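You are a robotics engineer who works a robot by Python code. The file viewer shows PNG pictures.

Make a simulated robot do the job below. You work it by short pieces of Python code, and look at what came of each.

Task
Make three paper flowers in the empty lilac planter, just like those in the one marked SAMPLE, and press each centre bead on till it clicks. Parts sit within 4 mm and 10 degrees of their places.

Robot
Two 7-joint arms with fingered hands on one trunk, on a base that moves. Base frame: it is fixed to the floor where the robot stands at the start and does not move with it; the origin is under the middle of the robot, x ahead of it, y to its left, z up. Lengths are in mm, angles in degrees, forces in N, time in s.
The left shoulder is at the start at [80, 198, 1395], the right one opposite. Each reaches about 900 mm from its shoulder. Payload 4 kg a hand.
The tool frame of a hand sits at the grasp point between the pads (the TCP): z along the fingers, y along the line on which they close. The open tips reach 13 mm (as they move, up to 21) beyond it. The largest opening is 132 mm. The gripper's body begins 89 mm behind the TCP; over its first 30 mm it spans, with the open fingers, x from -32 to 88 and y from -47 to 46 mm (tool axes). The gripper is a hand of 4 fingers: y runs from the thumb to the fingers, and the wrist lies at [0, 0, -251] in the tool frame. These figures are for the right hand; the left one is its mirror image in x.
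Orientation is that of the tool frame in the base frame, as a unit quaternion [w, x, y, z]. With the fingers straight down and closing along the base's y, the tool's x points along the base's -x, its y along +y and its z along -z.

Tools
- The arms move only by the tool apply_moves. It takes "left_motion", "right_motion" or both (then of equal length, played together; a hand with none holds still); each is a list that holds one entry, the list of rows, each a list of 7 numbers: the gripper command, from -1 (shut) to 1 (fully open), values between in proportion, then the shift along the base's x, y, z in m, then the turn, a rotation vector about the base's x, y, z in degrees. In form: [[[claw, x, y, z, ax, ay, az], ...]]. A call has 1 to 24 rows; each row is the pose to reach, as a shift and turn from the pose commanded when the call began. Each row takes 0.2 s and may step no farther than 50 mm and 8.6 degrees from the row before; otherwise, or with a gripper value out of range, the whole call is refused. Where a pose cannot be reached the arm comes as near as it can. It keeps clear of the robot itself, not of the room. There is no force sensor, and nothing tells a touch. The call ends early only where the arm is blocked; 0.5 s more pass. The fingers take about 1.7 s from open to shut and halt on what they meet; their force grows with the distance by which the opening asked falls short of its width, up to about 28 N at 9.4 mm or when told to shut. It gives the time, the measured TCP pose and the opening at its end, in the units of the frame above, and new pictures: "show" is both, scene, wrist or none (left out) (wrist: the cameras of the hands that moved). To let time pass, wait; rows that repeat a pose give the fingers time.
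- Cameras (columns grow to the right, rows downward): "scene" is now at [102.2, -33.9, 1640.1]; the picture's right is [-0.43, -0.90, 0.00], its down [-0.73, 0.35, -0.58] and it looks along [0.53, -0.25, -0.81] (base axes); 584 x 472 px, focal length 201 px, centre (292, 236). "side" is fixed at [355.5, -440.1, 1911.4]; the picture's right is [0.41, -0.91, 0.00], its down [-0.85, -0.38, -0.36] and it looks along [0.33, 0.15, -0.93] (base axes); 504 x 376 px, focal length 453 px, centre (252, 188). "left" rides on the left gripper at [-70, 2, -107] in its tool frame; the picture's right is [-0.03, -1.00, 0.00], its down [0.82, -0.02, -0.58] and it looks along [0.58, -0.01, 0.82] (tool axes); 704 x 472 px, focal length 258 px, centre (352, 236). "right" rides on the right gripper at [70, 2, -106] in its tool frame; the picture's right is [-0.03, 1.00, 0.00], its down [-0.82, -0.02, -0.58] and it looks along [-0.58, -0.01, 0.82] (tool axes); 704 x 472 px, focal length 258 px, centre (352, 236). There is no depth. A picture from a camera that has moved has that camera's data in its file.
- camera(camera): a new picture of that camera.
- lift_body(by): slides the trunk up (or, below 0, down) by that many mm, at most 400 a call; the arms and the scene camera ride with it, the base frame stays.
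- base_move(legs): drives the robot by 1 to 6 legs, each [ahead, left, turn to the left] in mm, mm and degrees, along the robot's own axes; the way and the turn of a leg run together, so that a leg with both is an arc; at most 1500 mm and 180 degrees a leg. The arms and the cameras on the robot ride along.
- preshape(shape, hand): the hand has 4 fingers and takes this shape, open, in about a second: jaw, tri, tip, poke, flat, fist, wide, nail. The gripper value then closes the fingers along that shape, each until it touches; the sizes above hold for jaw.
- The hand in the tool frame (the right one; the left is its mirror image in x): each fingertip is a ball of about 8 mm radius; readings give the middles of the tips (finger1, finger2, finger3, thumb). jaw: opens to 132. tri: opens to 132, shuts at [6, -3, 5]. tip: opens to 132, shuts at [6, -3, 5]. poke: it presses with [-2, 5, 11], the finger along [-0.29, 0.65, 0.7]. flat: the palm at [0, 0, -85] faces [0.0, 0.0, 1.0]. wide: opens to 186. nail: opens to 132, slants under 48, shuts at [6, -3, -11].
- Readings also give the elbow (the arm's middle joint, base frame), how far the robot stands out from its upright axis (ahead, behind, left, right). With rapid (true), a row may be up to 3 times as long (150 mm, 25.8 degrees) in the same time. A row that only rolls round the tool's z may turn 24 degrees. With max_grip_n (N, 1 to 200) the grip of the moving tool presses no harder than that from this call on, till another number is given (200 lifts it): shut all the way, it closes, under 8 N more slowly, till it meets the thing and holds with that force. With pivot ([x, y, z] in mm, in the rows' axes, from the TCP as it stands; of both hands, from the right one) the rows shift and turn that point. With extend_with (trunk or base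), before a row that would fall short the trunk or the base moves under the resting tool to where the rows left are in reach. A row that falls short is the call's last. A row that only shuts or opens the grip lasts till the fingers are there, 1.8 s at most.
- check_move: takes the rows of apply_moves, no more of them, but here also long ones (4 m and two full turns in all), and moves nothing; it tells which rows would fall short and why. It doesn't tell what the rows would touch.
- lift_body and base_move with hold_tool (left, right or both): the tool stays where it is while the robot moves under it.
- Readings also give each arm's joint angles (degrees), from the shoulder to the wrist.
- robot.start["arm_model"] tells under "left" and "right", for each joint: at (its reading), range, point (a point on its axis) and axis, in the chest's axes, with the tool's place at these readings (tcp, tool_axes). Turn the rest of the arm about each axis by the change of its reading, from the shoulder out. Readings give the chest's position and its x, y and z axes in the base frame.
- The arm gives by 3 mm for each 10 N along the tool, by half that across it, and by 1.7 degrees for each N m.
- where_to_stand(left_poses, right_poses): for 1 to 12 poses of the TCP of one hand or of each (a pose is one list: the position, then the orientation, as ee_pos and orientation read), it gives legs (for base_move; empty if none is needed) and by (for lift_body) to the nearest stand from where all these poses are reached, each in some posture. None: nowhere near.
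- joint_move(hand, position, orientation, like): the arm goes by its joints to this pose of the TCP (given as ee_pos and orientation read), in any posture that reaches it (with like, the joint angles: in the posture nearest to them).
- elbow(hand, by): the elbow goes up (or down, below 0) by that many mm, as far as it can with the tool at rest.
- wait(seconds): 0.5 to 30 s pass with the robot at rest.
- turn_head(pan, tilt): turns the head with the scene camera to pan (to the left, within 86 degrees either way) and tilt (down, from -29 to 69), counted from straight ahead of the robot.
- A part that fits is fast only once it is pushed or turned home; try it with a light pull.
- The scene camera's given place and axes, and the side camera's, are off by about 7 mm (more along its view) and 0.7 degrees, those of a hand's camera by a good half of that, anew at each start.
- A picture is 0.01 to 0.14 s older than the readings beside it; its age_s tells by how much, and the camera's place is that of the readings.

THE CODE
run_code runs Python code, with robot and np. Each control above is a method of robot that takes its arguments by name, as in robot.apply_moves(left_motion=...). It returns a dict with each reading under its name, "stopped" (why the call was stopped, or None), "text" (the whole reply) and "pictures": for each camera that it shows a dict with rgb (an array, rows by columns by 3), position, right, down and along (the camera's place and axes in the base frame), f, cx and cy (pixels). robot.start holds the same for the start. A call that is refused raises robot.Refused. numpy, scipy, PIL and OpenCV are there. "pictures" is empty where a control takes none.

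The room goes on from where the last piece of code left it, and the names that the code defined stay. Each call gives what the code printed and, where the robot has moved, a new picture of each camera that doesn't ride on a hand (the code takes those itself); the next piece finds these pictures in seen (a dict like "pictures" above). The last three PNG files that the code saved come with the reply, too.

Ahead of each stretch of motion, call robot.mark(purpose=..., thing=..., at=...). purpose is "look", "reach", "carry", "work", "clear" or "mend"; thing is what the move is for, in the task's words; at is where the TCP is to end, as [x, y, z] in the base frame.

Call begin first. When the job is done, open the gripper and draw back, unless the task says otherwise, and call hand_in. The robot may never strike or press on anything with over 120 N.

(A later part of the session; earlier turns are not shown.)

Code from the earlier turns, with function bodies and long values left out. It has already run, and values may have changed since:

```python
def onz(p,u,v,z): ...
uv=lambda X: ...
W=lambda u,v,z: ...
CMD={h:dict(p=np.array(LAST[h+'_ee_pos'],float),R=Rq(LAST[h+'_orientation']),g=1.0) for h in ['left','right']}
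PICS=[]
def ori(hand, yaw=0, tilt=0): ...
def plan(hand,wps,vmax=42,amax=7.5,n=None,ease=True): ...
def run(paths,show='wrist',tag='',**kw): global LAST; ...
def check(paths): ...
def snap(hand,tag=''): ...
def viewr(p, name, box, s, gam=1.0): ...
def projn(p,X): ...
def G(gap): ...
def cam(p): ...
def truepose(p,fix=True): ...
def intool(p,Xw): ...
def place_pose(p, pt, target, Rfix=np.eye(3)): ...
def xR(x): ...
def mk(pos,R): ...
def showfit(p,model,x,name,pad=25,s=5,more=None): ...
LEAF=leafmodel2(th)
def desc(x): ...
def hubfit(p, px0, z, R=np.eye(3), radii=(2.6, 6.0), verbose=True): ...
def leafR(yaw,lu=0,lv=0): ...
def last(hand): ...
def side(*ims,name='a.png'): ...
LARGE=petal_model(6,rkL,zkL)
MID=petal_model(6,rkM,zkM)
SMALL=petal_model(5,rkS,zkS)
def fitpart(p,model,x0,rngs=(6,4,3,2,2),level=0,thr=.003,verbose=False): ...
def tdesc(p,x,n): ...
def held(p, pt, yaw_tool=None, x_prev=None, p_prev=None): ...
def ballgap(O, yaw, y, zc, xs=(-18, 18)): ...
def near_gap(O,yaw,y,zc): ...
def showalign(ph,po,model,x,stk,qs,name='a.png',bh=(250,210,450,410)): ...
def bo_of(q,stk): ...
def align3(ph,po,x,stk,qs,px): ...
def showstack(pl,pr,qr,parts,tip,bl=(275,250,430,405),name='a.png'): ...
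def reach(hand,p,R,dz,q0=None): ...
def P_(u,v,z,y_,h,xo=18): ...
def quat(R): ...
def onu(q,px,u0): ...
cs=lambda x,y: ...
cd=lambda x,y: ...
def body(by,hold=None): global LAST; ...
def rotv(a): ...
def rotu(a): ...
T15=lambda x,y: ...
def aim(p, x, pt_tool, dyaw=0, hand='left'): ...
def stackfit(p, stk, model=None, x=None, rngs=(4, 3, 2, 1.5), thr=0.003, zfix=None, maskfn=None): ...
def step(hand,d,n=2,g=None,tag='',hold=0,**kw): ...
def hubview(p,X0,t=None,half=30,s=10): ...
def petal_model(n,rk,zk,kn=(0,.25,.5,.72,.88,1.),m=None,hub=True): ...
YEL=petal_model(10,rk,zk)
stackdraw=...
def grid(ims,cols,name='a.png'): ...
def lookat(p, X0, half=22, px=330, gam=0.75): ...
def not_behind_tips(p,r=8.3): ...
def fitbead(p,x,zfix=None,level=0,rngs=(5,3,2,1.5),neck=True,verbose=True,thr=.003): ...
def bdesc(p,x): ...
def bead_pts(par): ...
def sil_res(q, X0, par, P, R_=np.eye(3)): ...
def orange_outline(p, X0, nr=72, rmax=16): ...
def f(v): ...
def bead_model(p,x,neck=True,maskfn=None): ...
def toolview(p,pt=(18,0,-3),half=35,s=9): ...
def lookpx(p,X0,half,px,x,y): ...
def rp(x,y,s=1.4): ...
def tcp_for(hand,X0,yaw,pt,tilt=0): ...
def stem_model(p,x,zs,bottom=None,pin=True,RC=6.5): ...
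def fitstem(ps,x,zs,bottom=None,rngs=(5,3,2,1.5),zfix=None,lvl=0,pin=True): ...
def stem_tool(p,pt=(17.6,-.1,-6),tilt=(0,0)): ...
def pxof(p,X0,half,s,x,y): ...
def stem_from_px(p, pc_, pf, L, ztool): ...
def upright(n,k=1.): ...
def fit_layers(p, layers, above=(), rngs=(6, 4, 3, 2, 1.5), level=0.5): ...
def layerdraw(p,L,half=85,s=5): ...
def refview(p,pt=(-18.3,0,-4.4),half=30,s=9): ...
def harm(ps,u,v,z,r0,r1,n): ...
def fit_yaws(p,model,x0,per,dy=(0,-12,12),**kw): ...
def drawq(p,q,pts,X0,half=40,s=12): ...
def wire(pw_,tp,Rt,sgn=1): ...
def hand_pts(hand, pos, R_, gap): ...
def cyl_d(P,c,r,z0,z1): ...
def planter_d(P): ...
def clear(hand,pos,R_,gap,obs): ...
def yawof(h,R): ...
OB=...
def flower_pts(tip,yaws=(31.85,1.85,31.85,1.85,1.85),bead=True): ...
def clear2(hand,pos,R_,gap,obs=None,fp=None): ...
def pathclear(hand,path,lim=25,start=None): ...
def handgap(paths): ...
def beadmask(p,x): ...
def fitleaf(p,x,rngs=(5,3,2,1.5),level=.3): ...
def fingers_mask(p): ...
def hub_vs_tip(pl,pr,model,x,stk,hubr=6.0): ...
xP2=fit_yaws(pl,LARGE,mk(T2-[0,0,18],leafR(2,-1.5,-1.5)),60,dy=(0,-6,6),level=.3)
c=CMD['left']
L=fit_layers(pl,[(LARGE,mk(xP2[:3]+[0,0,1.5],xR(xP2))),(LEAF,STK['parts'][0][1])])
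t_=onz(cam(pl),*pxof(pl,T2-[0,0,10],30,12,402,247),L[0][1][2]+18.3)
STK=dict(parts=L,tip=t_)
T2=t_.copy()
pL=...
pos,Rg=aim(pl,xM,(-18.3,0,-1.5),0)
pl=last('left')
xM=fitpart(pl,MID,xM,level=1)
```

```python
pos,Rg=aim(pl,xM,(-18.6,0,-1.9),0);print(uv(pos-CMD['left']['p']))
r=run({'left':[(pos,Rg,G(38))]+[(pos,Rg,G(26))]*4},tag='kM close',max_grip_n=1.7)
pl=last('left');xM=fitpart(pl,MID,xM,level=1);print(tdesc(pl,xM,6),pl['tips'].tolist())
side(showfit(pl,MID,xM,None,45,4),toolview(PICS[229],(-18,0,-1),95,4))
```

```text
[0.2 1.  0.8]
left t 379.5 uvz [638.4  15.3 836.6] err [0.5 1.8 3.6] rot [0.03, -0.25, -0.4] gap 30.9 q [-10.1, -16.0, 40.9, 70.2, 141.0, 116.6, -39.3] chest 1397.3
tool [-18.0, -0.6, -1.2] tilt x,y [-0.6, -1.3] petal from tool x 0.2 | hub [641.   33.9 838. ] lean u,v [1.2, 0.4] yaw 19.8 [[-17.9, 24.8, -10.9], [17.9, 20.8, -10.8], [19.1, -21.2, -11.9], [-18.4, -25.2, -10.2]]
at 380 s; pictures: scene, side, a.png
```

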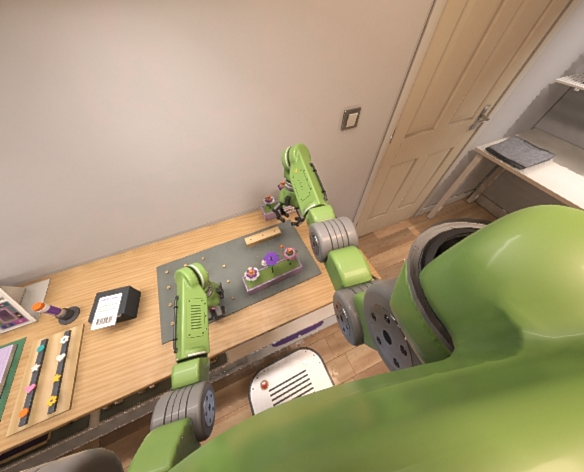

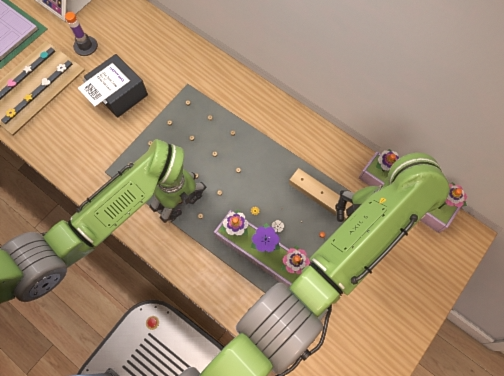

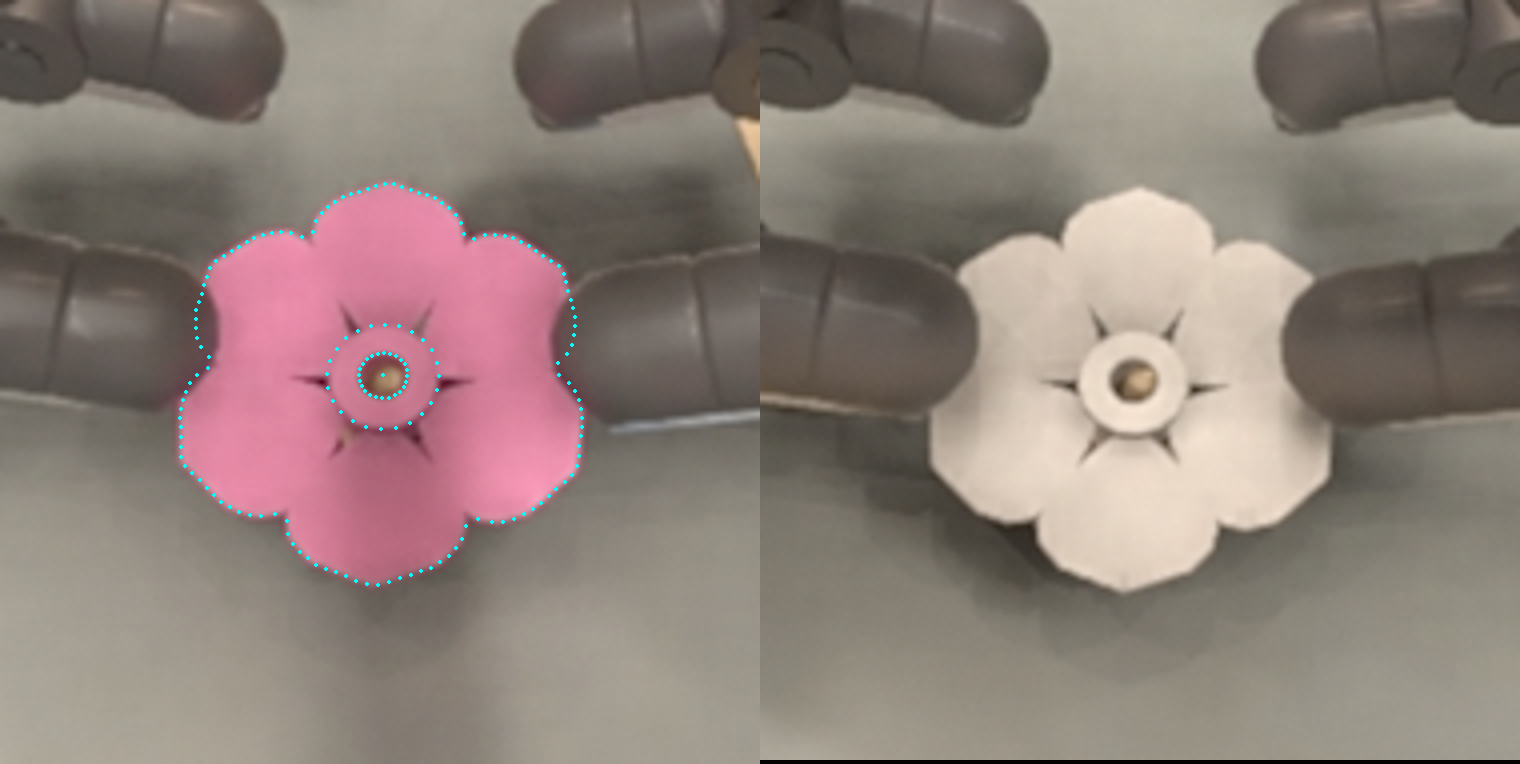

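```python
c=CMD['left'];p0=pl;x0=xM
robot.mark(purpose='carry',thing='pink mid petal layer',at=(T2-[0,0,10]).tolist())
r=run({'left':[(c['p']+[0,0,z],c['R'],c['g']) for z in(2,5,10)]},tag='kM lift')
pl=last('left');xM=fitpart(pl,MID,held(pl,None,x_prev=x0,p_prev=p0),level=.3);print(tdesc(pl,xM,6),pl['tips'].tolist())
side(showfit(pl,MID,xM,None,45,4),toolview(PICS[111],(-18,0,-1),95,4))
```

```text
left t 381.1 uvz [636.4  15.3 846.6] err [-1.5  1.8  3.6] rot [-0.1, -0.06, -0.4] gap 27.9 q [-10.0, -16.7, 42.3, 70.9, 139.9, 118.6, -40.4] chest 1397.3
tool [-17.9, -0.2, 0.7] tilt x,y [-0.6, 0.0] petal from tool x -0.0 | hub [641.1  34.4 844.3] lean u,v [-0.1, 0.6] yaw 20.1 [[-18.4, 23.1, -11.3], [17.2, 20.1, -12.6], [17.8, -20.3, -12.7], [-18.4, -23.6, -9.1]]
at 381 s; pictures: scene, side, a.png
```

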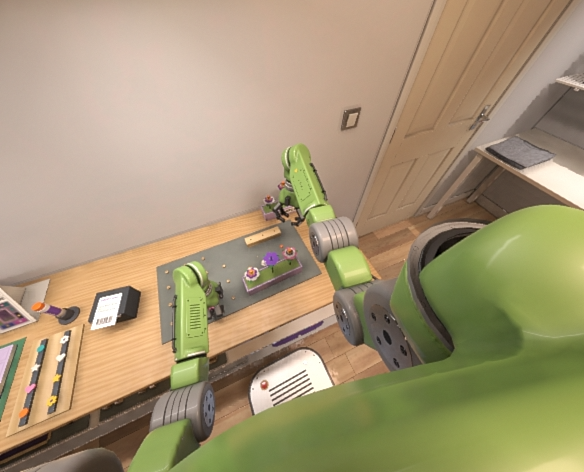

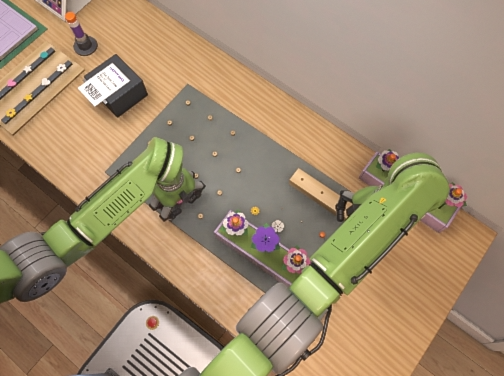

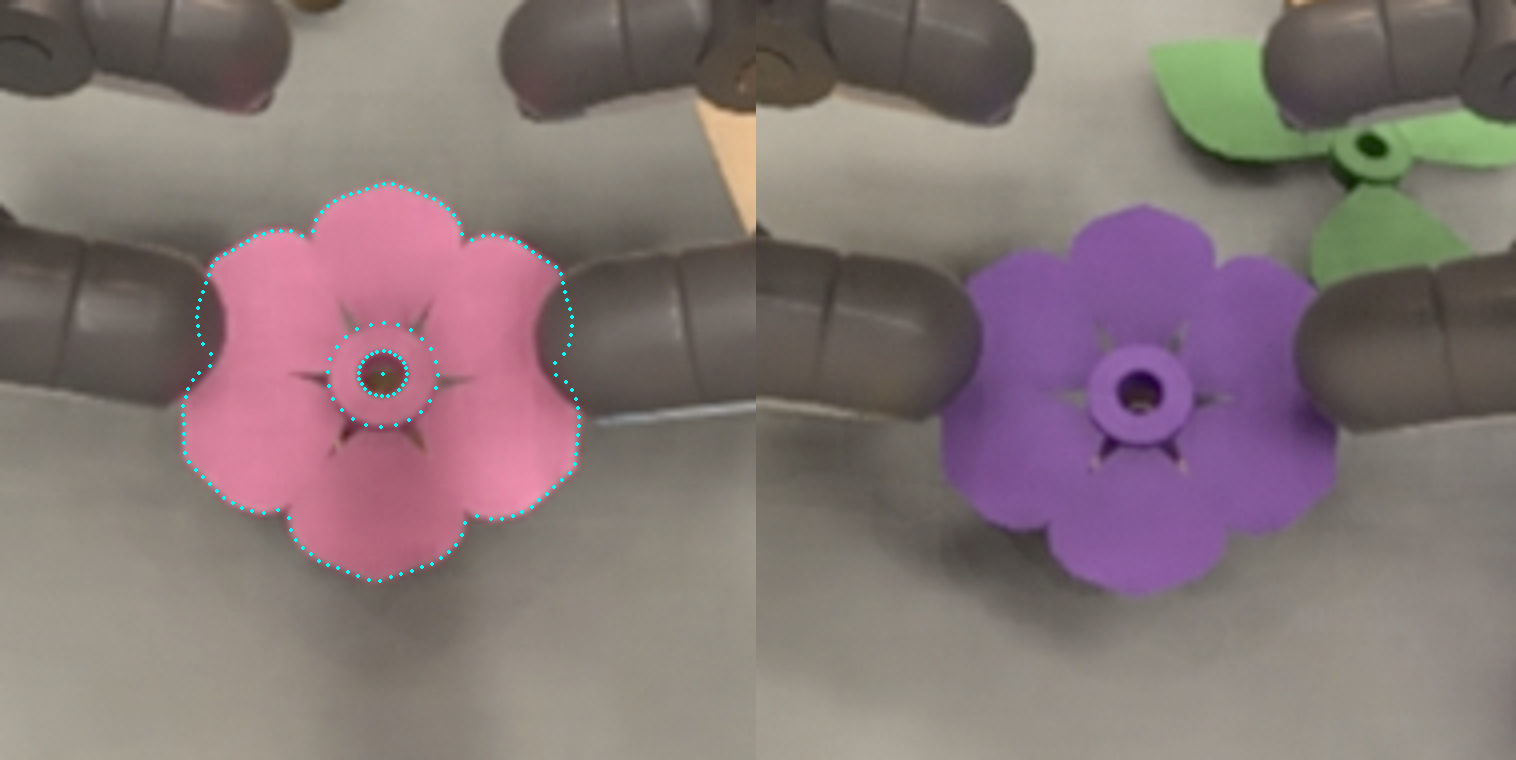

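```python
c=CMD['left'];p0=pl;x0=xM
pos,Rg=place_pose(pl,xM[:3],T2+[0,0,12.5],leafR(33.2,-1.2,-.8)@xR(xM).T)
path=plan('left',[(c['p']+W(0,-6,50),None),(W(645,-75,985),Rg),(pos+W(0,60,16),Rg),(pos+W(0,10,10),Rg),(pos,Rg)],vmax=38)
pathclear('left',path);handgap({'left':path});print([np.round(uv(a[0])).tolist() for a in path])
r=run({'left':path},tag='kM over')
pl=last('left');pr=snap('right','kM over');xM=fitpart(pl,MID,held(pl,None,x_prev=x0,p_prev=p0),level=.3);print(tdesc(pl,xM,6),pl['tips'].tolist())
t=stackfit(pl,STK,MID,xM)
X_,ql,qr2=hub_vs_tip(pl,pr,MID,xM,STK)
side(stackdraw(pl,STK,t,(MID,xM),75,5),lookat(pr,T2-[0,0,5],45,750))
```

```text
left {'stem2': (16.2, 11), 'lv2': (23.5, 11)}
hand gap [301, 294, 275, 249, 221, 193, 163, 133, 106, 83, 72]
[[638.0, 12.0, 866.0], [638.0, 6.0, 900.0], [639.0, -12.0, 931.0], [642.0, -40.0, 958.0], [645.0, -70.0, 981.0], [647.0, -99.0, 1001.0], [651.0, -133.0, 1019.0], [654.0, -168.0, 1032.0], [655.0, -203.0, 1035.0], [655.0, -240.0, 1029.0], [655.0, -252.0, 1019.0]]
left t 384.1 uvz [ 655.8 -248.9 1022.6] err [0.8 2.7 3.6] rot [-0.15, -0.04, -0.62] gap 27.4 q [-42.1, 14.0, 46.7, 53.5, 115.2, 151.2, -19.1] chest 1397.8
tool [-17.7, -0.4, 1.2] tilt x,y [-1.3, 0.2] petal from tool x 0.1 | hub [ 654.9 -231.5 1019.7] lean u,v [-1.5, 0.1] yaw 32.9 [[-18.0, 22.1, -11.2], [18.4, 18.9, -12.4], [17.8, -20.3, -12.7], [-18.1, -23.8, -10.7]]
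  stack left tip [655.28, -230.45, 1005.91] inl 95 / 109 tip-hub [0.4, 1.09, -13.82]
  reg left [-1.01, -0.02] inl 59 / 151
  reg right [0.83, -1.45] inl 122 / 354
  hub-tip [-0.16, -2.26, 9.19] inl 50
at 384 s; pictures: scene, side, a.png
```

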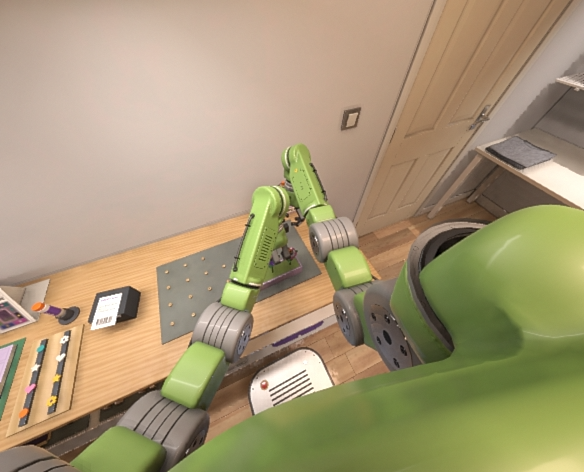

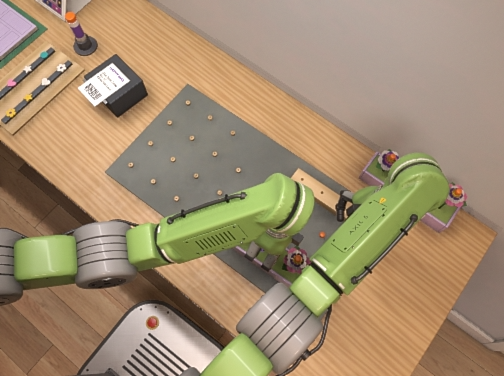

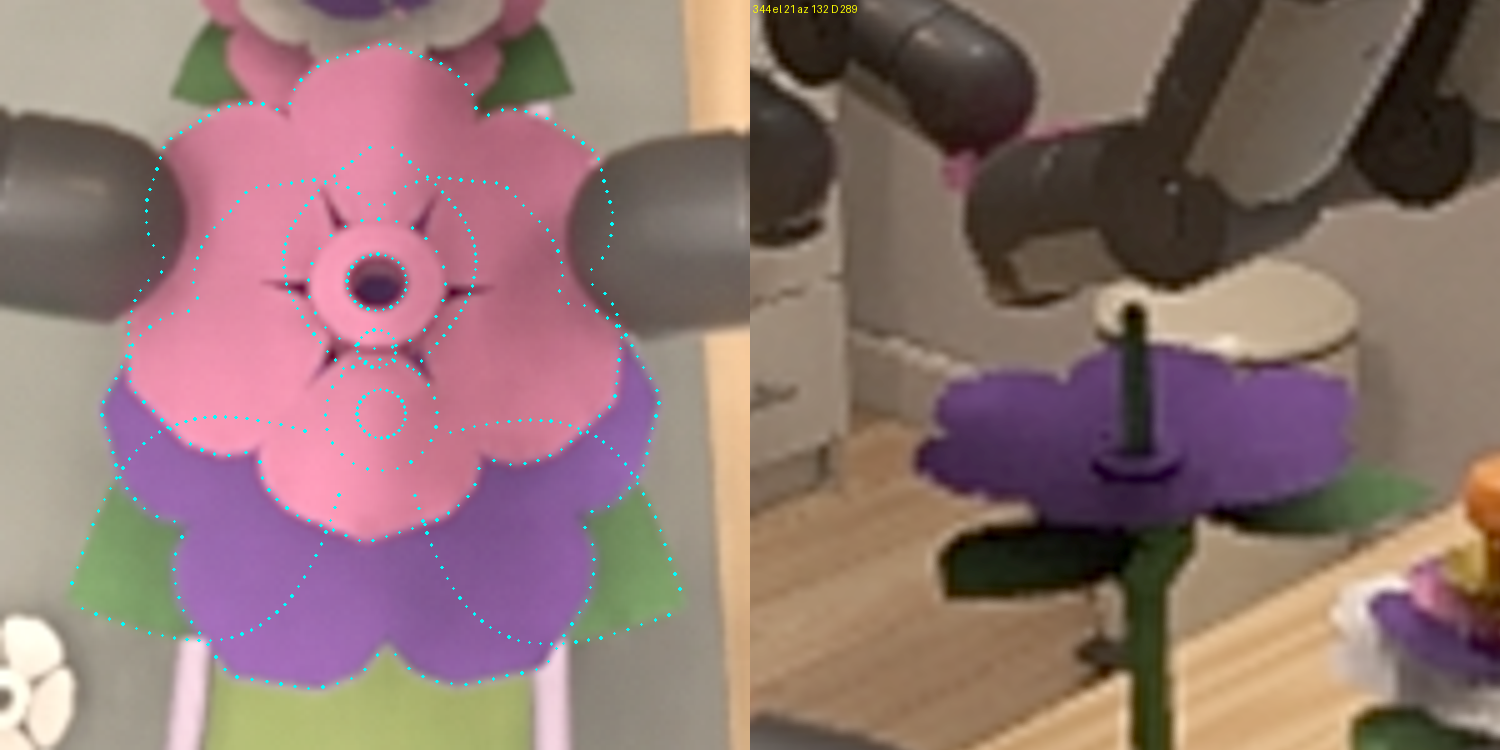

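```python
p0=pl;x0=xM
r=step('left',W(.4,1.0,-7),n=2,tag='kM near')
pl=last('left');xM=fitpart(pl,MID,held(pl,None,x_prev=x0,p_prev=p0),level=.3);print(tdesc(pl,xM,6),pl['tips'].tolist())
t=stackfit(pl,STK,MID,xM)
side(hubview(pl,xM[:3],t,25,14),stackdraw(pl,STK,t,(MID,xM),75,5))
```

```text
left t 384.8 uvz [ 654.8 -249.5 1015.2] err [-0.6  1.1  3.2] rot [-0.14, 0.12, -0.62] gap 27.4 q [-42.1, 14.4, 44.8, 54.3, 116.6, 149.7, -17.9] chest 1397.8
tool [-17.7, -0.4, 1.1] tilt x,y [-1.2, 0.4] petal from tool x 0.1 | hub [ 654.8 -231.4 1014.5] lean u,v [-1.7, -0.1] yaw 32.8 [[-18.0, 22.1, -11.2], [18.4, 18.9, -12.4], [17.8, -20.3, -12.7], [-18.1, -23.8, -10.7]]
  stack left tip [654.76, -229.74, 1007.79] inl 91 / 110 tip-hub [-0.01, 1.69, -6.74]
at 385 s; pictures: scene, side, a.png
```

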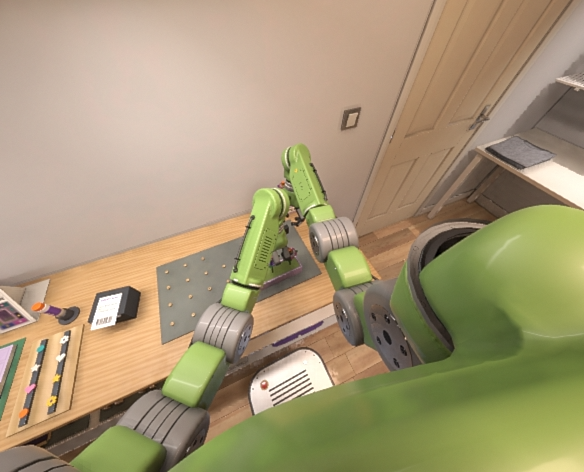

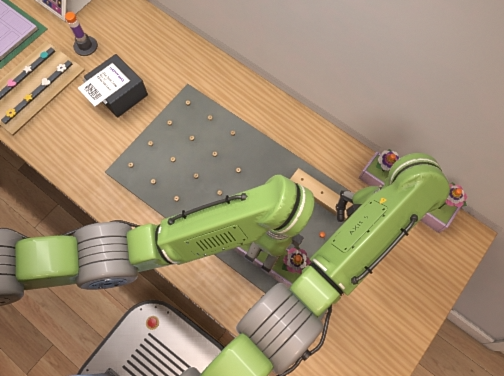

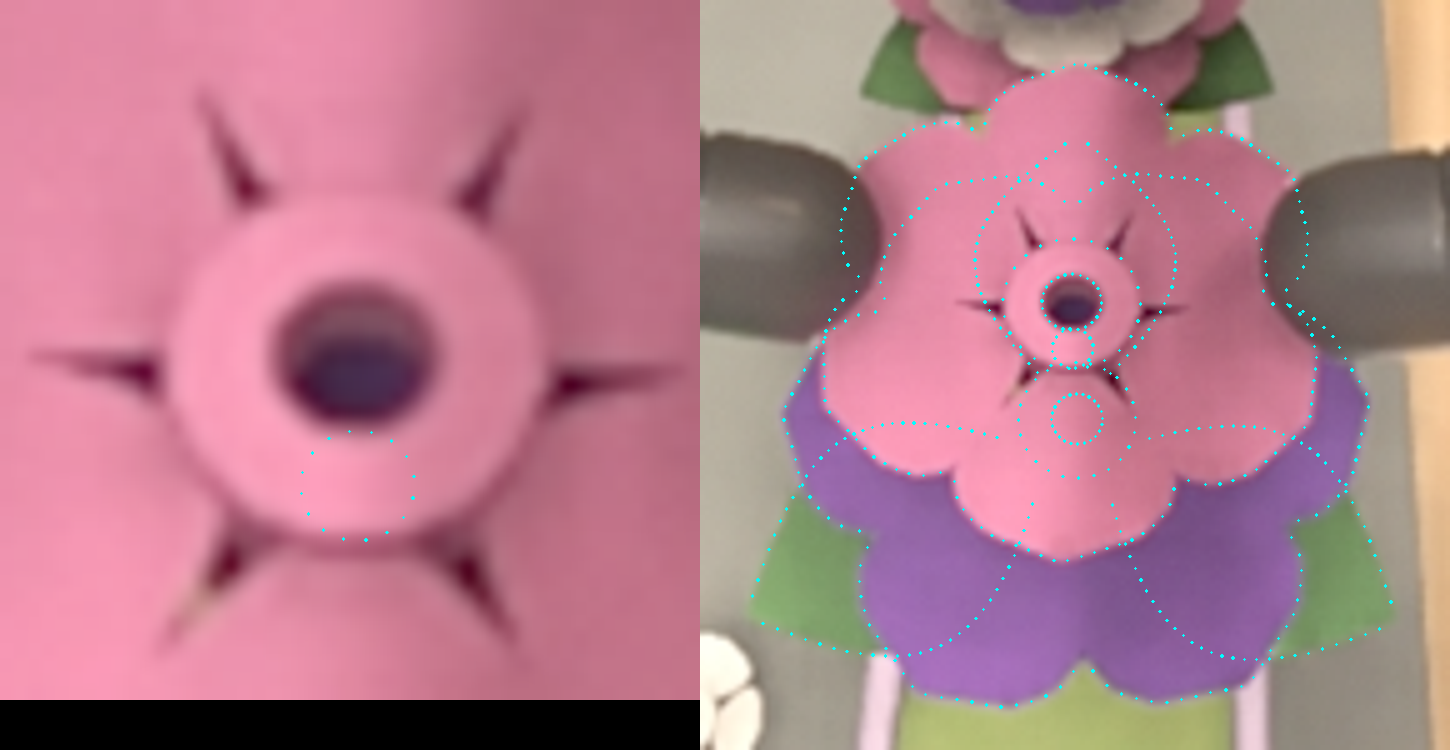

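```python
p0=pl;x0=xM
r=step('left',W(0,1.5,-1.2),n=1,tag='kM near2')
pl=last('left');xM=fitpart(pl,MID,held(pl,None,x_prev=x0,p_prev=p0),level=.3);print(tdesc(pl,xM,6),pl['tips'].tolist())
t=stackfit(pl,STK,MID,xM)
side(hubview(pl,xM[:3],t,25,14))
```

```text
left t 385.3 uvz [ 654.1 -248.5 1013.4] err [-1.3  0.5  2.6] rot [-0.15, -0.04, -0.62] gap 27.4 q [-42.0, 13.8, 44.9, 54.8, 116.7, 149.6, -17.9] chest 1397.8
tool [-17.7, -0.4, 1.1] tilt x,y [-1.2, 0.3] petal from tool x 0.0 | hub [ 655.2 -229.6 1011.8] lean u,v [-1.6, -0.1] yaw 32.9 [[-18.0, 22.1, -11.2], [18.4, 18.9, -12.4], [17.8, -20.3, -12.7], [-18.1, -23.8, -10.7]]
  stack left tip [655.89, -229.79, 1007.15] inl 92 / 111 tip-hub [0.66, -0.18, -4.69]
at 385 s; pictures: scene, side, a.png
```

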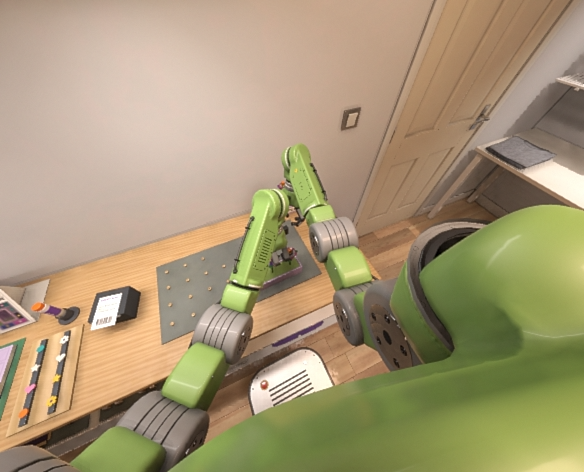

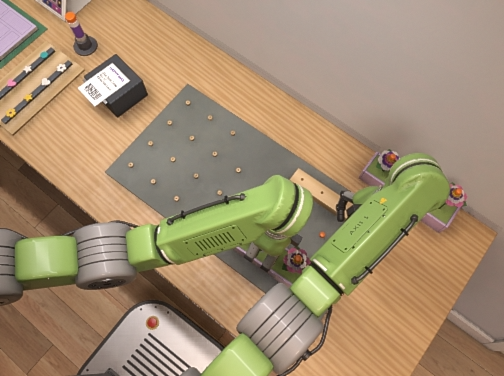

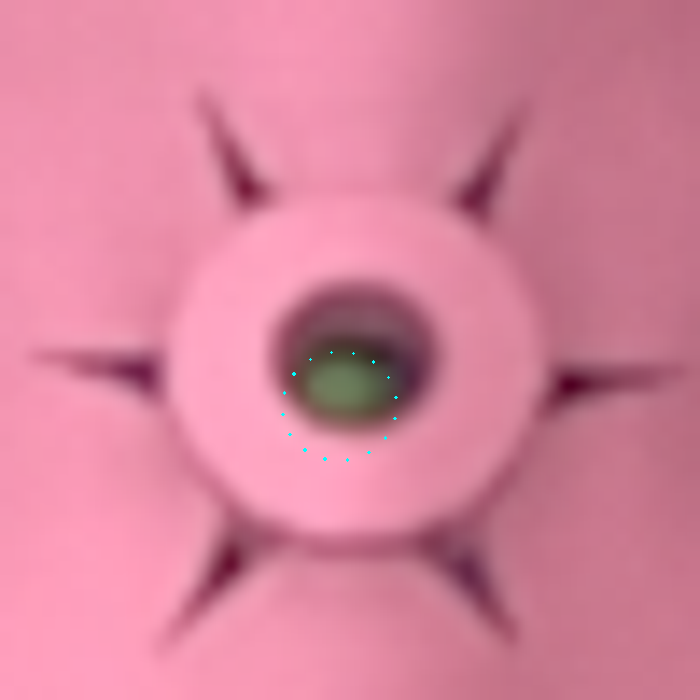

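```python
p0=pl;x0=xM;c=CMD['left'];print(LARGE[0][:,2].max())
r=run({'left':[(c['p']+W(du,dv,-z),c['R'],c['g']) for du,dv,z in((.4,0,3),(.6,0,7),(.8,.1,12),(.9,.2,15.5))]},tag='kM low')
pl=last('left');xM=fitpart(pl,MID,held(pl,None,x_prev=x0,p_prev=p0),level=.3);print(tdesc(pl,xM,6),pl['tips'].tolist())
t=stackfit(pl,STK,MID,xM)
side(hubview(pl,xM[:3],t,25,14),stackdraw(pl,STK,t,(MID,xM),85,4))
```

```text
3.551735073292238
left t 386.4 uvz [ 656.2 -247.2  998.3] err [-0.1  1.7  3. ] rot [-0.07, -0.13, -0.71] gap 27.4 q [-41.9, 14.6, 41.2, 56.3, 119.4, 146.2, -15.2] chest 1398.4
tool [-17.8, -0.4, 0.8] tilt x,y [-1.0, 0.0] petal from tool x 0.1 | hub [ 654.6 -229.2  997.8] lean u,v [-1.3, -0.3] yaw 32.7 [[-18.0, 22.1, -11.2], [18.4, 18.9, -12.4], [17.8, -20.3, -12.7], [-18.1, -23.8, -10.7]]
  stack left tip [653.78, -229.43, 1008.22] inl 115 / 153 tip-hub [-0.78, -0.19, 10.38]
at 387 s; pictures: scene, side, a.png
```

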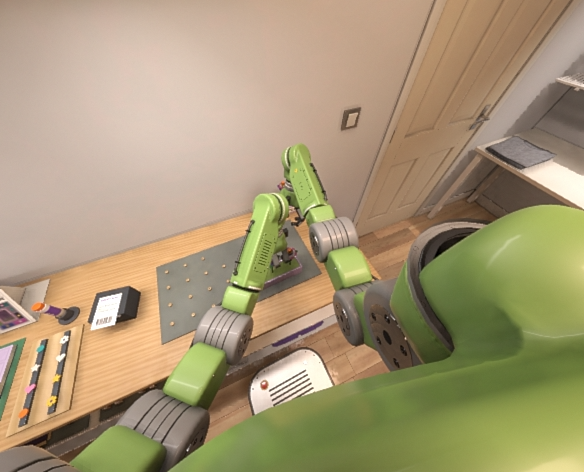

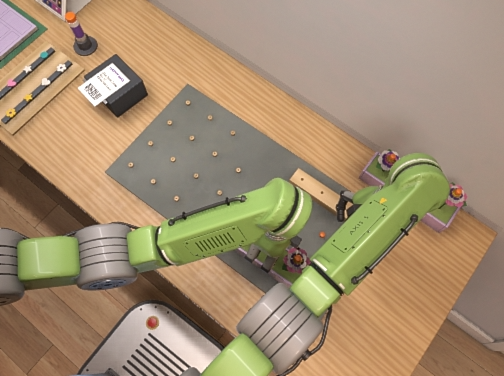

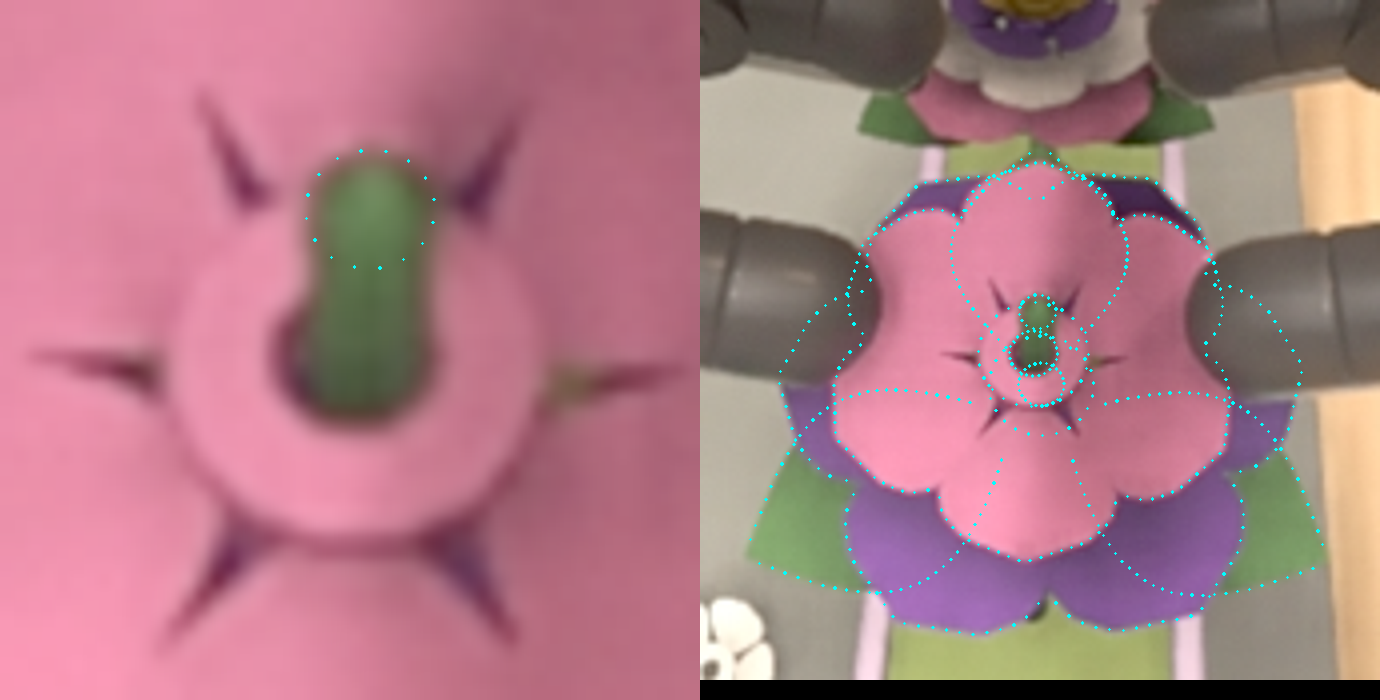

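```python
c=CMD['left'];p_=c['p'].copy();robot.mark(purpose='clear',thing='pink mid petal layer',at=(p_+[0,0,26]).tolist())
r=run({'left':[(p_+[0,0,-1],c['R'],G(34)),(p_+[0,0,-1],c['R'],G(42)),(p_+[0,0,3],c['R'],G(42)),(p_+[0,0,14],c['R'],G(42)),(p_+[0,0,26],c['R'],G(42))]},tag='kM released',max_grip_n=200)
pl=last('left');pr=snap('right','kM released')
L=fit_layers(pl,[(MID,mk(T2-[0,0,13.5],leafR(33,-1.9,-1.4)))]+STK['parts'])
side(hubview(pl,T2-[0,0,8],None,25,12),layerdraw(pl,L,75,4),lookat(pr,T2-[0,0,10],40,700))
```

```text
left t 388.4 uvz [ 656.4 -247.4 1024.1] err [0.1 1.5 2.8] rot [-0.24, -0.12, -0.62] gap 41.3 q [-41.9, 13.8, 47.0, 53.6, 114.9, 151.6, -19.7] chest 1398.4
   132 hub [ 655.6 -229.9  994.9] lean u,v [-1.9, -0.8] yaw 33.8
   123 hub [ 655.7 -229.6  989.7] lean u,v [-1.8, -1.9] yaw 5.9
   42 hub [ 656.1 -229.4  987.6] lean u,v [-1.9, -1.5] yaw 34.1
at 388 s; pictures: scene, side, a.png
```

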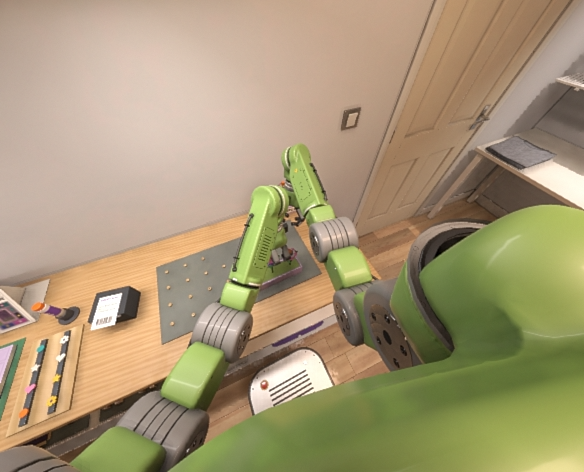

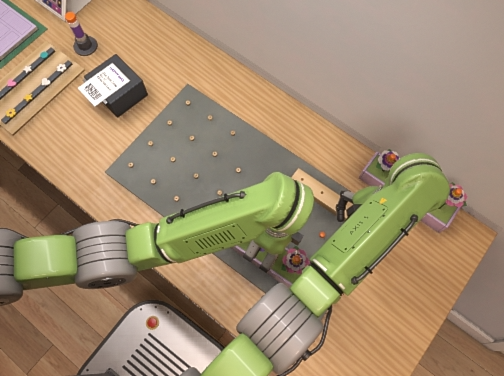

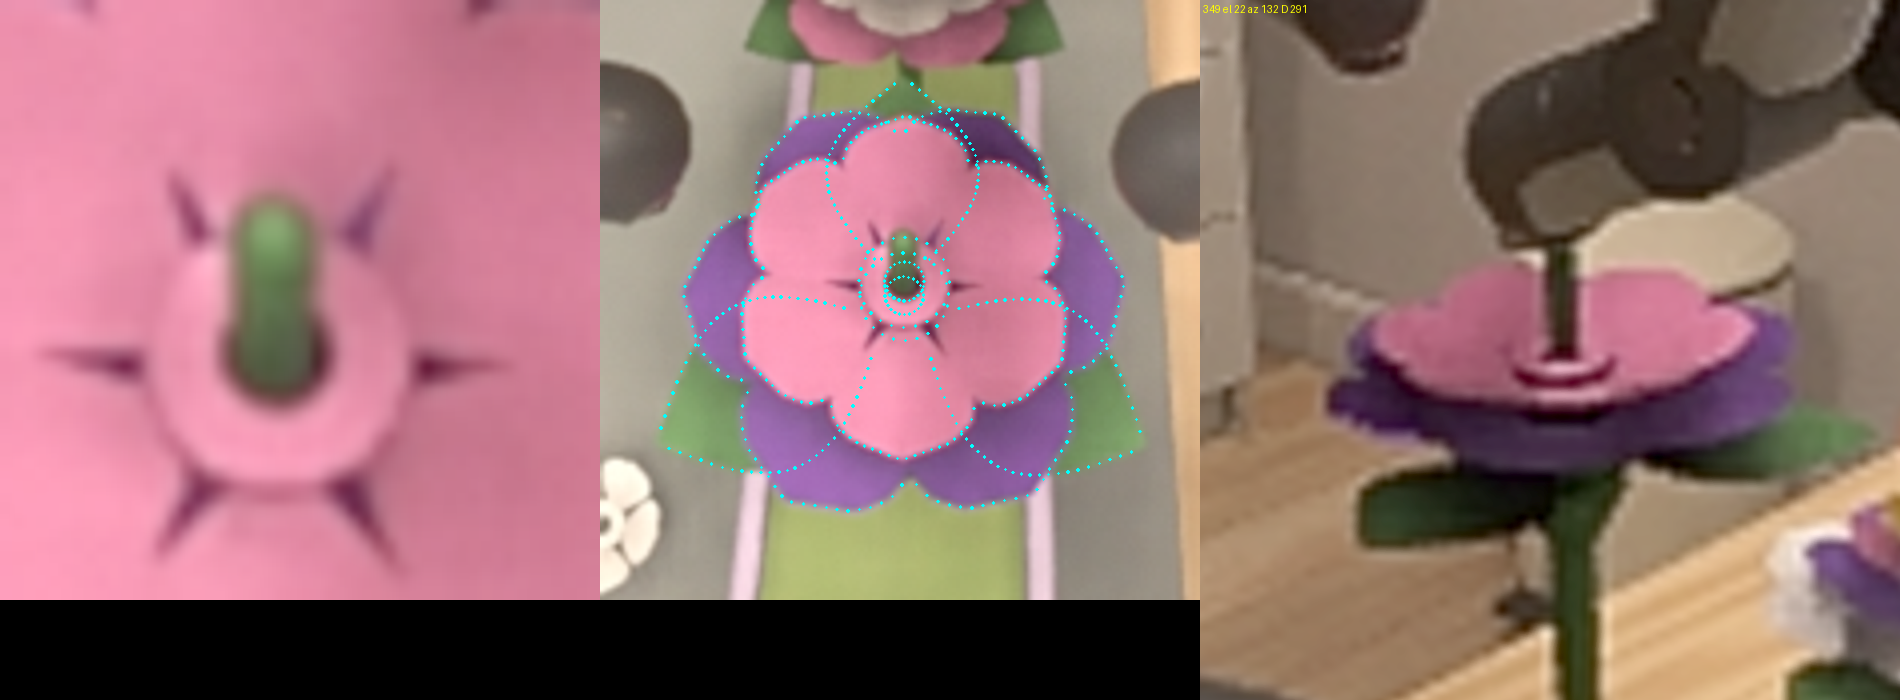

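```python
t_=onz(cam(pl),*pxof(pl,T2-[0,0,8],25,12,272,238),L[0][1][2]+13.5);print(uv(t_),uv(t_-L[0][1][:3]))
STK=dict(parts=L,tip=t_);T2=t_.copy();OB['lv2']=(T2*[1,1,0],37,982,1000)
for i in range(258,266): print(i,PICS[i]['hand'],PICS[i]['tag'])
pA_=PICS[258]
xS=fit_yaws(pA_,SMALL,mk(W(736,-213,831.5),leafR(177)),72,level=1);print(desc(xS))
xY=fit_yaws(PICS[310],YEL,mk(W(733.6,-144.5,831.3),leafR(-6.6)),36,dy=(0,),level=1);print(desc(xY))
print(np.hypot(*SMALL[0][:,:2].T).max(),SMALL[0][:,2].max())
for p in PICS:
    if 'S ' in p['tag'][:7]:
        tp,Rt=truepose(p);s='';sg=1 if p['hand']=='right' else -1
        if any(w in p['tag'] for w in('down','close','lift','over','near','enter','low')) and 'hover' not in p['tag']:
            z=-Rt[:,2];a=-sg*Rt[:,0]
            try: x_=fitpart(p,SMALL,mk(tp+Rt@[sg*13.8,0,-.5],np.c_[a,np.cross(z,a),z]),level=.3);s=tdesc(p,x_,10)
            except Exception as e: s='-'
        print(p['i'],p['hand'],p['tag'],uv(p['tp']),round(yawof(p['hand'],p['tR']),1),np.round(p['tips'][:,1]).tolist(),s)
grid([lookat(PICS[i],W(781.6,-194,830),15,450,.6) for i in(244,247,310,293)]+[showfit(pA_,SMALL,xS,None,25,5)],4)
```

```text
[ 655.4 -230.2 1008.4] [-0.2 -0.3 13.5]
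258 right b2 hover
259 left b2 hover
260 right b2 down
261 right b2 near
262 right b2 near2
263 right b2 close
264 right b2 lift
265 right b2 over
inliers 129 / 158
hub [ 734.9 -211.4  832.6] lean u,v [1.4, -0.6] yaw 175.1
inliers 117 / 148
hub [ 734.4 -144.5  832.6] lean u,v [0.2, 1.0] yaw -6.5
15.552612170332319 3.321552532701021
119 right pS high [ 763.1 -313.2  933.9] 108.4 [14.0, 12.0, -11.0, -15.0] 
120 left pS high [ 875.  -128.5 1046.1] 257.2 [22.0, 24.0, -24.0, -23.0] 
121 left pS hover [ 873.9 -129.4  855.7] 257.2 [22.0, 24.0, -24.0, -23.0] 
122 left pS down [ 875.1 -130.5  831. ] 254.7 [21.0, 21.0, -21.0, -22.0] tool [-14.6, 0.6, 0.1] tilt x,y [-1.0, 0.1] petal from tool x -0.3 | hub [ 878.6 -116.5  831.2] lean u,v [-0.1, 1.0] yaw -105.0
123 left pS close [ 874.9 -130.7  831.9] 254.8 [17.0, 15.0, -14.0, -18.0] tool [-11.6, -0.6, -0.4] tilt x,y [-7.4, -0.0] petal from tool x -0.7 | hub [ 879.2 -118.7  831.1] lean u,v [1.7, 7.1] yaw -104.6
124 left pS lift [ 874.7 -130.2  837.1] 254.8 [17.0, 15.0, -14.0, -18.0] tool [-11.8, -0.6, -0.7] tilt x,y [-7.2, -0.2] petal from tool x -0.7 | hub [ 878.3 -120.2  836.3] lean u,v [1.8, 6.9] yaw -104.5
125 left pS lift2 [ 874.9 -129.2  838.7] 254.8 [17.0, 15.0, -14.0, -18.0] tool [-11.8, -0.6, -0.7] tilt x,y [-7.3, -0.2] petal from tool x -0.8 | hub [ 878.2 -117.6  838.5] lean u,v [1.8, 7.0] yaw -104.5
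126 right pinkS hover [ 677.9 -305.   950. ] 95.0 [14.0, 12.0, -11.0, -15.0] 
127 left pinkS hover [ 647.5 -156.5  959.9] 217.5 [17.0, 14.0, -14.0, -18.0] 
128 left pinkS over [ 645.6 -153.1  952.6] 217.5 [17.0, 14.0, -14.0, -18.0] tool [-11.3, -0.8, -0.7] tilt x,y [-9.8, -0.6] petal from tool x -0.9 | hub [ 654.2 -145.7  954.1] lean u,v [1.9, 0.8] yaw -141.6
130 left pinkS enter [ 646.4 -152.1  946. ] 217.5 [17.0, 14.0, -14.0, -18.0] tool [-11.4, -0.8, -0.9] tilt x,y [-9.4, -0.6] petal from tool x -0.9 | hub [ 655.7 -145.   947.6] lean u,v [1.7, 0.6] yaw -141.7
132 left pinkS released [ 645.8 -152.1  963.6] 217.5 [23.0, 24.0, -23.0, -24.0] 
225 right pS hover [ 729.3 -351.6  850.8] 161.2 [22.0, 22.0, -22.0, -22.0] 
239 right pS over [ 649.5 -296.4  989.3] 149.6 [18.0, 15.0, -14.0, -19.0] tool [12.6, -0.8, -1.0] tilt x,y [4.9, 0.3] petal from tool x 4.2 | hub [ 660.6 -302.6  992.1] lean u,v [-0.9, 0.3] yaw 145.6
240 left pS over [856.8 -49.1 876.9] 218.9 [20.0, 20.0, -20.0, -20.0] tool [-21.4, -0.5, -26.4] tilt x,y [-12.5, 43.2] petal from tool x -0.7 | hub [873.8 -37.8 902.5] lean u,v [-15.2, 41.7] yaw -140.2
241 right pS near [ 649.7 -295.8  984.4] 149.6 [18.0, 15.0, -14.0, -19.0] tool [12.9, -0.8, -1.5] tilt x,y [4.9, 0.2] petal from tool x 4.4 | hub [ 660.7 -302.2  986.6] lean u,v [-0.9, 0.3] yaw 145.3
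242 right pS on [ 648.8 -295.6  970.9] 149.6 [18.0, 15.0, -14.0, -19.0] 
243 right pS released [ 648.6 -296.9  992.9] 149.6 [24.0, 24.0, -23.0, -24.0]
at 388 s; pictures: a.png
```

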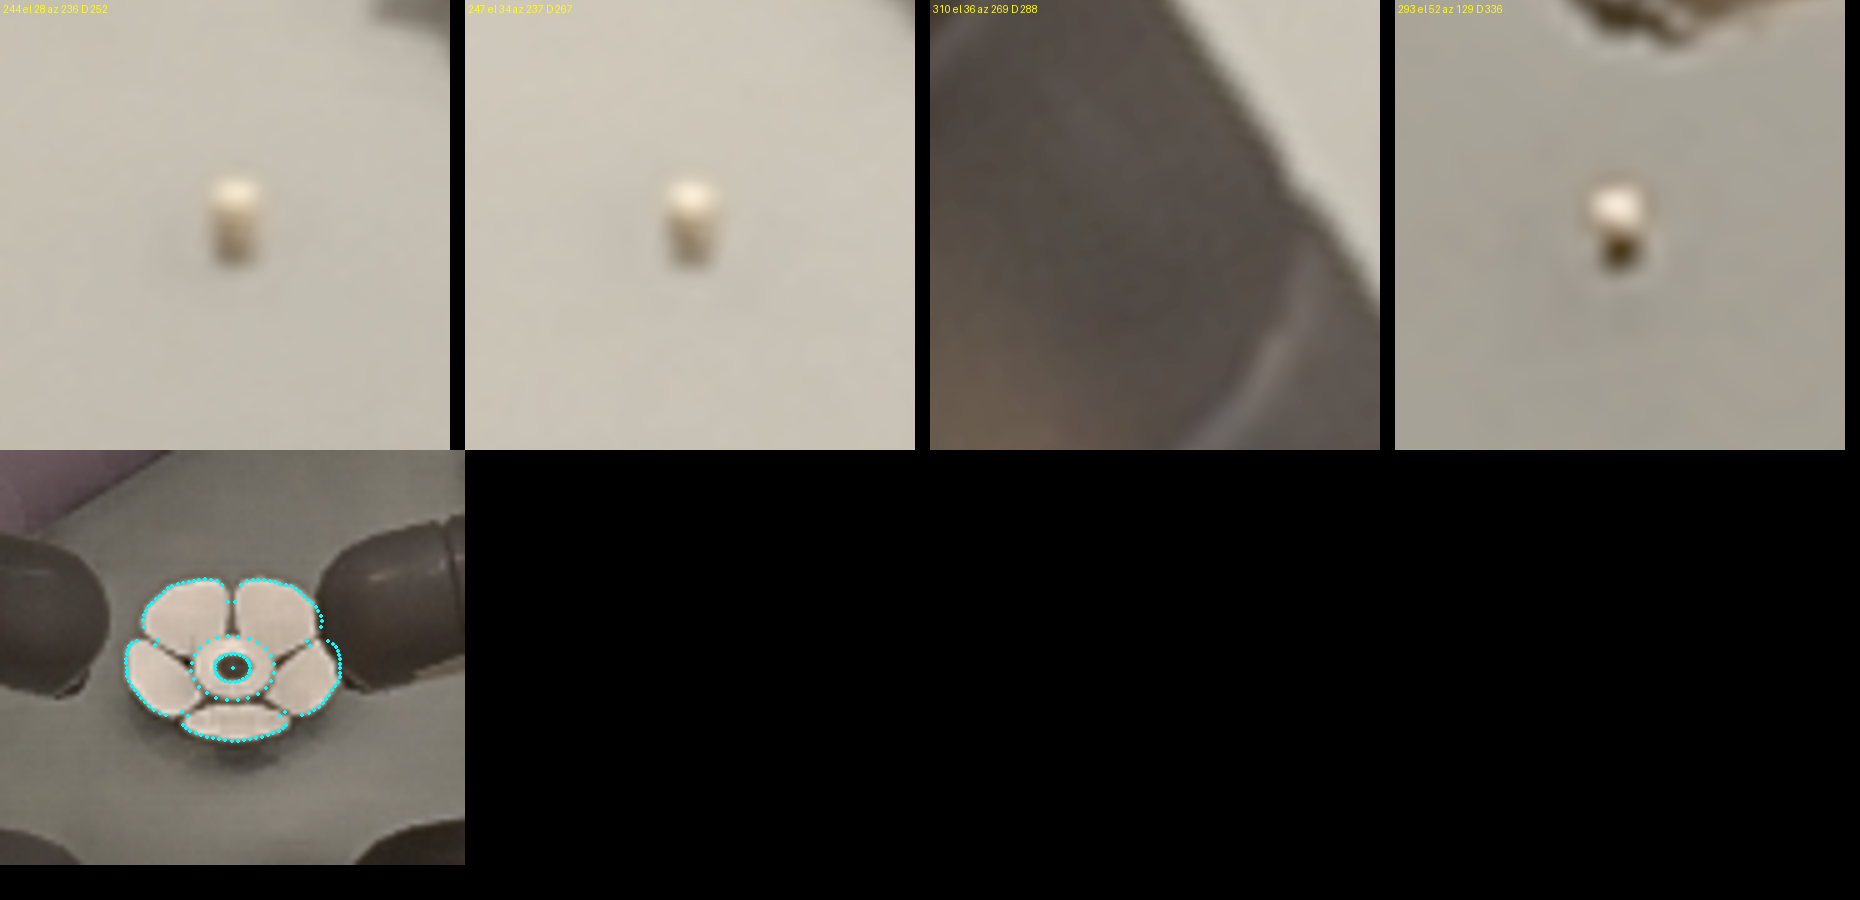

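```python
OB.pop('whiteS');OB.pop('peg2');OB['pin1']=(W(781.6,-194,0),1.8,827,832.3);OB['pin2']=(W(781.6,-254.3,0),1.8,827,832.3)
OB['lv2']=(T2*[1,1,0],36,982,1000)
pos,Rg=tcp_for('right',W(735.3,-212.2,831.5),175.5,(-22.2,0,-.8),-2);print(uv(pos),reach('right',pos,Rg,0),{k:v for k,v in clear2('right',pos,Rg,27).items() if v<30})
pR=plan('right',[(W(768,-280,975),ori('right',155,4)),(pos+W(3,-8,65),Rg,G(27)),(pos+[0,0,17],Rg,G(27))],vmax=38)
PLV=W(712,-25,1005);RLV=ori('left',254,20)
pL=plan('left',[(W(662,-190,1032),ori('left',270,3),G(36)),(PLV,RLV,G(24))],vmax=44)
pathclear('left',pL);pathclear('right',pR);handgap({'left':pL,'right':pR});r=check({'left':pL,'right':pR})
p2,R2=tcp_for('right',T2+[0,0,-7],148,(-22.2,0,-.8),-6);print(reach('right',p2,R2,0),reach('right',p2+[0,0,30],R2,0),{k:v for k,v in clear2('right',p2,R2,32).items() if v<30})
```

```text
[ 757.4 -213.9  831.5] (0.0, [-12.0, 10.0, 40.0, 33.0, 150.0, 98.0, -103.0]) {'y2': 10.6, 'lv2': 27.0, 'pin1': 2.0, 'pin2': 9.0, 'planter': 27.4}
left {'stem2': (22.5, 0.25), 'lv2': (24.1, 0.25)}
right {'pin1': (18.9, 9), 'pin2': (23.5, 9)}
hand gap [72, 74, 77, 82, 87, 99, 112, 111, 111]
9 rows: every row is in reach
left fingertips at the last pose, as now bent (base frame): [[673.0, -151.0, 1012.0], [657.0, -180.0, 1024.0], [707.0, -209.0, 1024.0], [724.0, -179.0, 1012.0]]
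right fingertips at the last pose, as now bent (base frame): [[702.0, -405.0, 863.0], [667.0, -394.0, 862.0], [679.0, -356.0, 862.0], [715.0, -367.0, 863.0]]
(0.0, [-13.0, -23.0, 74.0, 62.0, 121.0, 140.0, -100.0]) (0.0, [-13.0, -24.0, 81.0, 58.0, 118.0, 145.0, -104.0]) {'stem2': 12.7, 'lv2': 2.7, 'f3': 25.6}
at 388 s; pictures: scene, side
```

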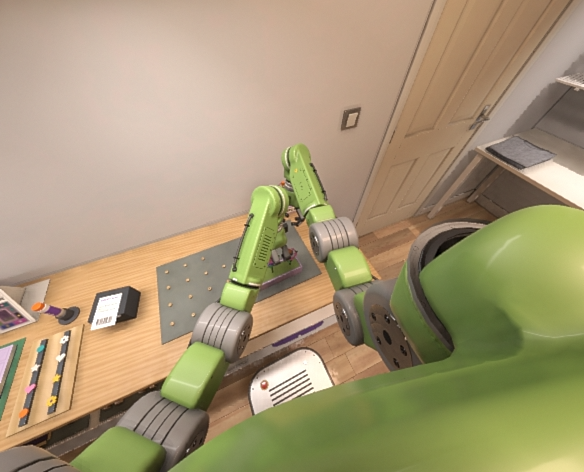

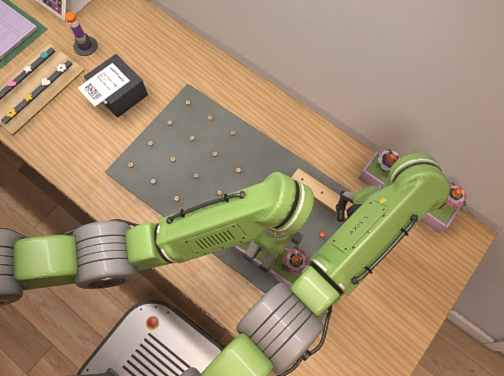

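```python
robot.mark(purpose='reach',thing='small white petal layer',at=pos.tolist())
r=run({'left':pL,'right':pR},tag='wS hover')
pr=last('right');pl=last('left');xS=fit_yaws(pr,SMALL,mk(W(735.3,-212.2,831.5),leafR(175.5)),72,dy=(0,-5,5),level=1);print(tdesc(pr,xS,10),pr['tips'].tolist())
Hh=hubfit(pr,projn(cam(pr),xS[:3]),831.4);print(np.round(intool(pr,Hh),1))
side(showfit(pr,SMALL,xS,None,45,5),viewr(pr,None,(0,0,704,472),1.5,.7))
```

```text
left t 391.4 uvz [ 712.8  -22.7 1007.4] err [0.8 2.3 2.4] rot [-0.11, -0.31, -0.21] gap 22.0 q [-2.7, -2.1, 62.0, 49.1, 141.9, 146.8, -65.8] chest 1399.4
right t 391.4 uvz [ 756.4 -215.9  852.9] err [-1.  -1.9  4.4] rot [-0.12, 0.28, 0.12] gap 26.3 q [-12.1, 8.2, 42.2, 37.1, 146.9, 103.4, -105.5] chest 1399.4
inliers 146 / 158
tool [-22.0, -0.8, 19.5] tilt x,y [2.8, -0.1] petal from tool x -0.3 | hub [ 735.3 -213.6  832.6] lean u,v [1.0, 0.2] yaw 176.0 [[17.4, 20.9, -10.8], [-17.9, 21.3, -10.8], [-18.0, -19.9, -11.2], [19.6, -20.6, -10.7]]
hubfit [ 734.4 -213.6  831.4] edge offs px [0.05, -0.31] med 0.16 n 72
[-22.9  -0.8  20.7]
at 391 s; pictures: scene, side, a.png
```

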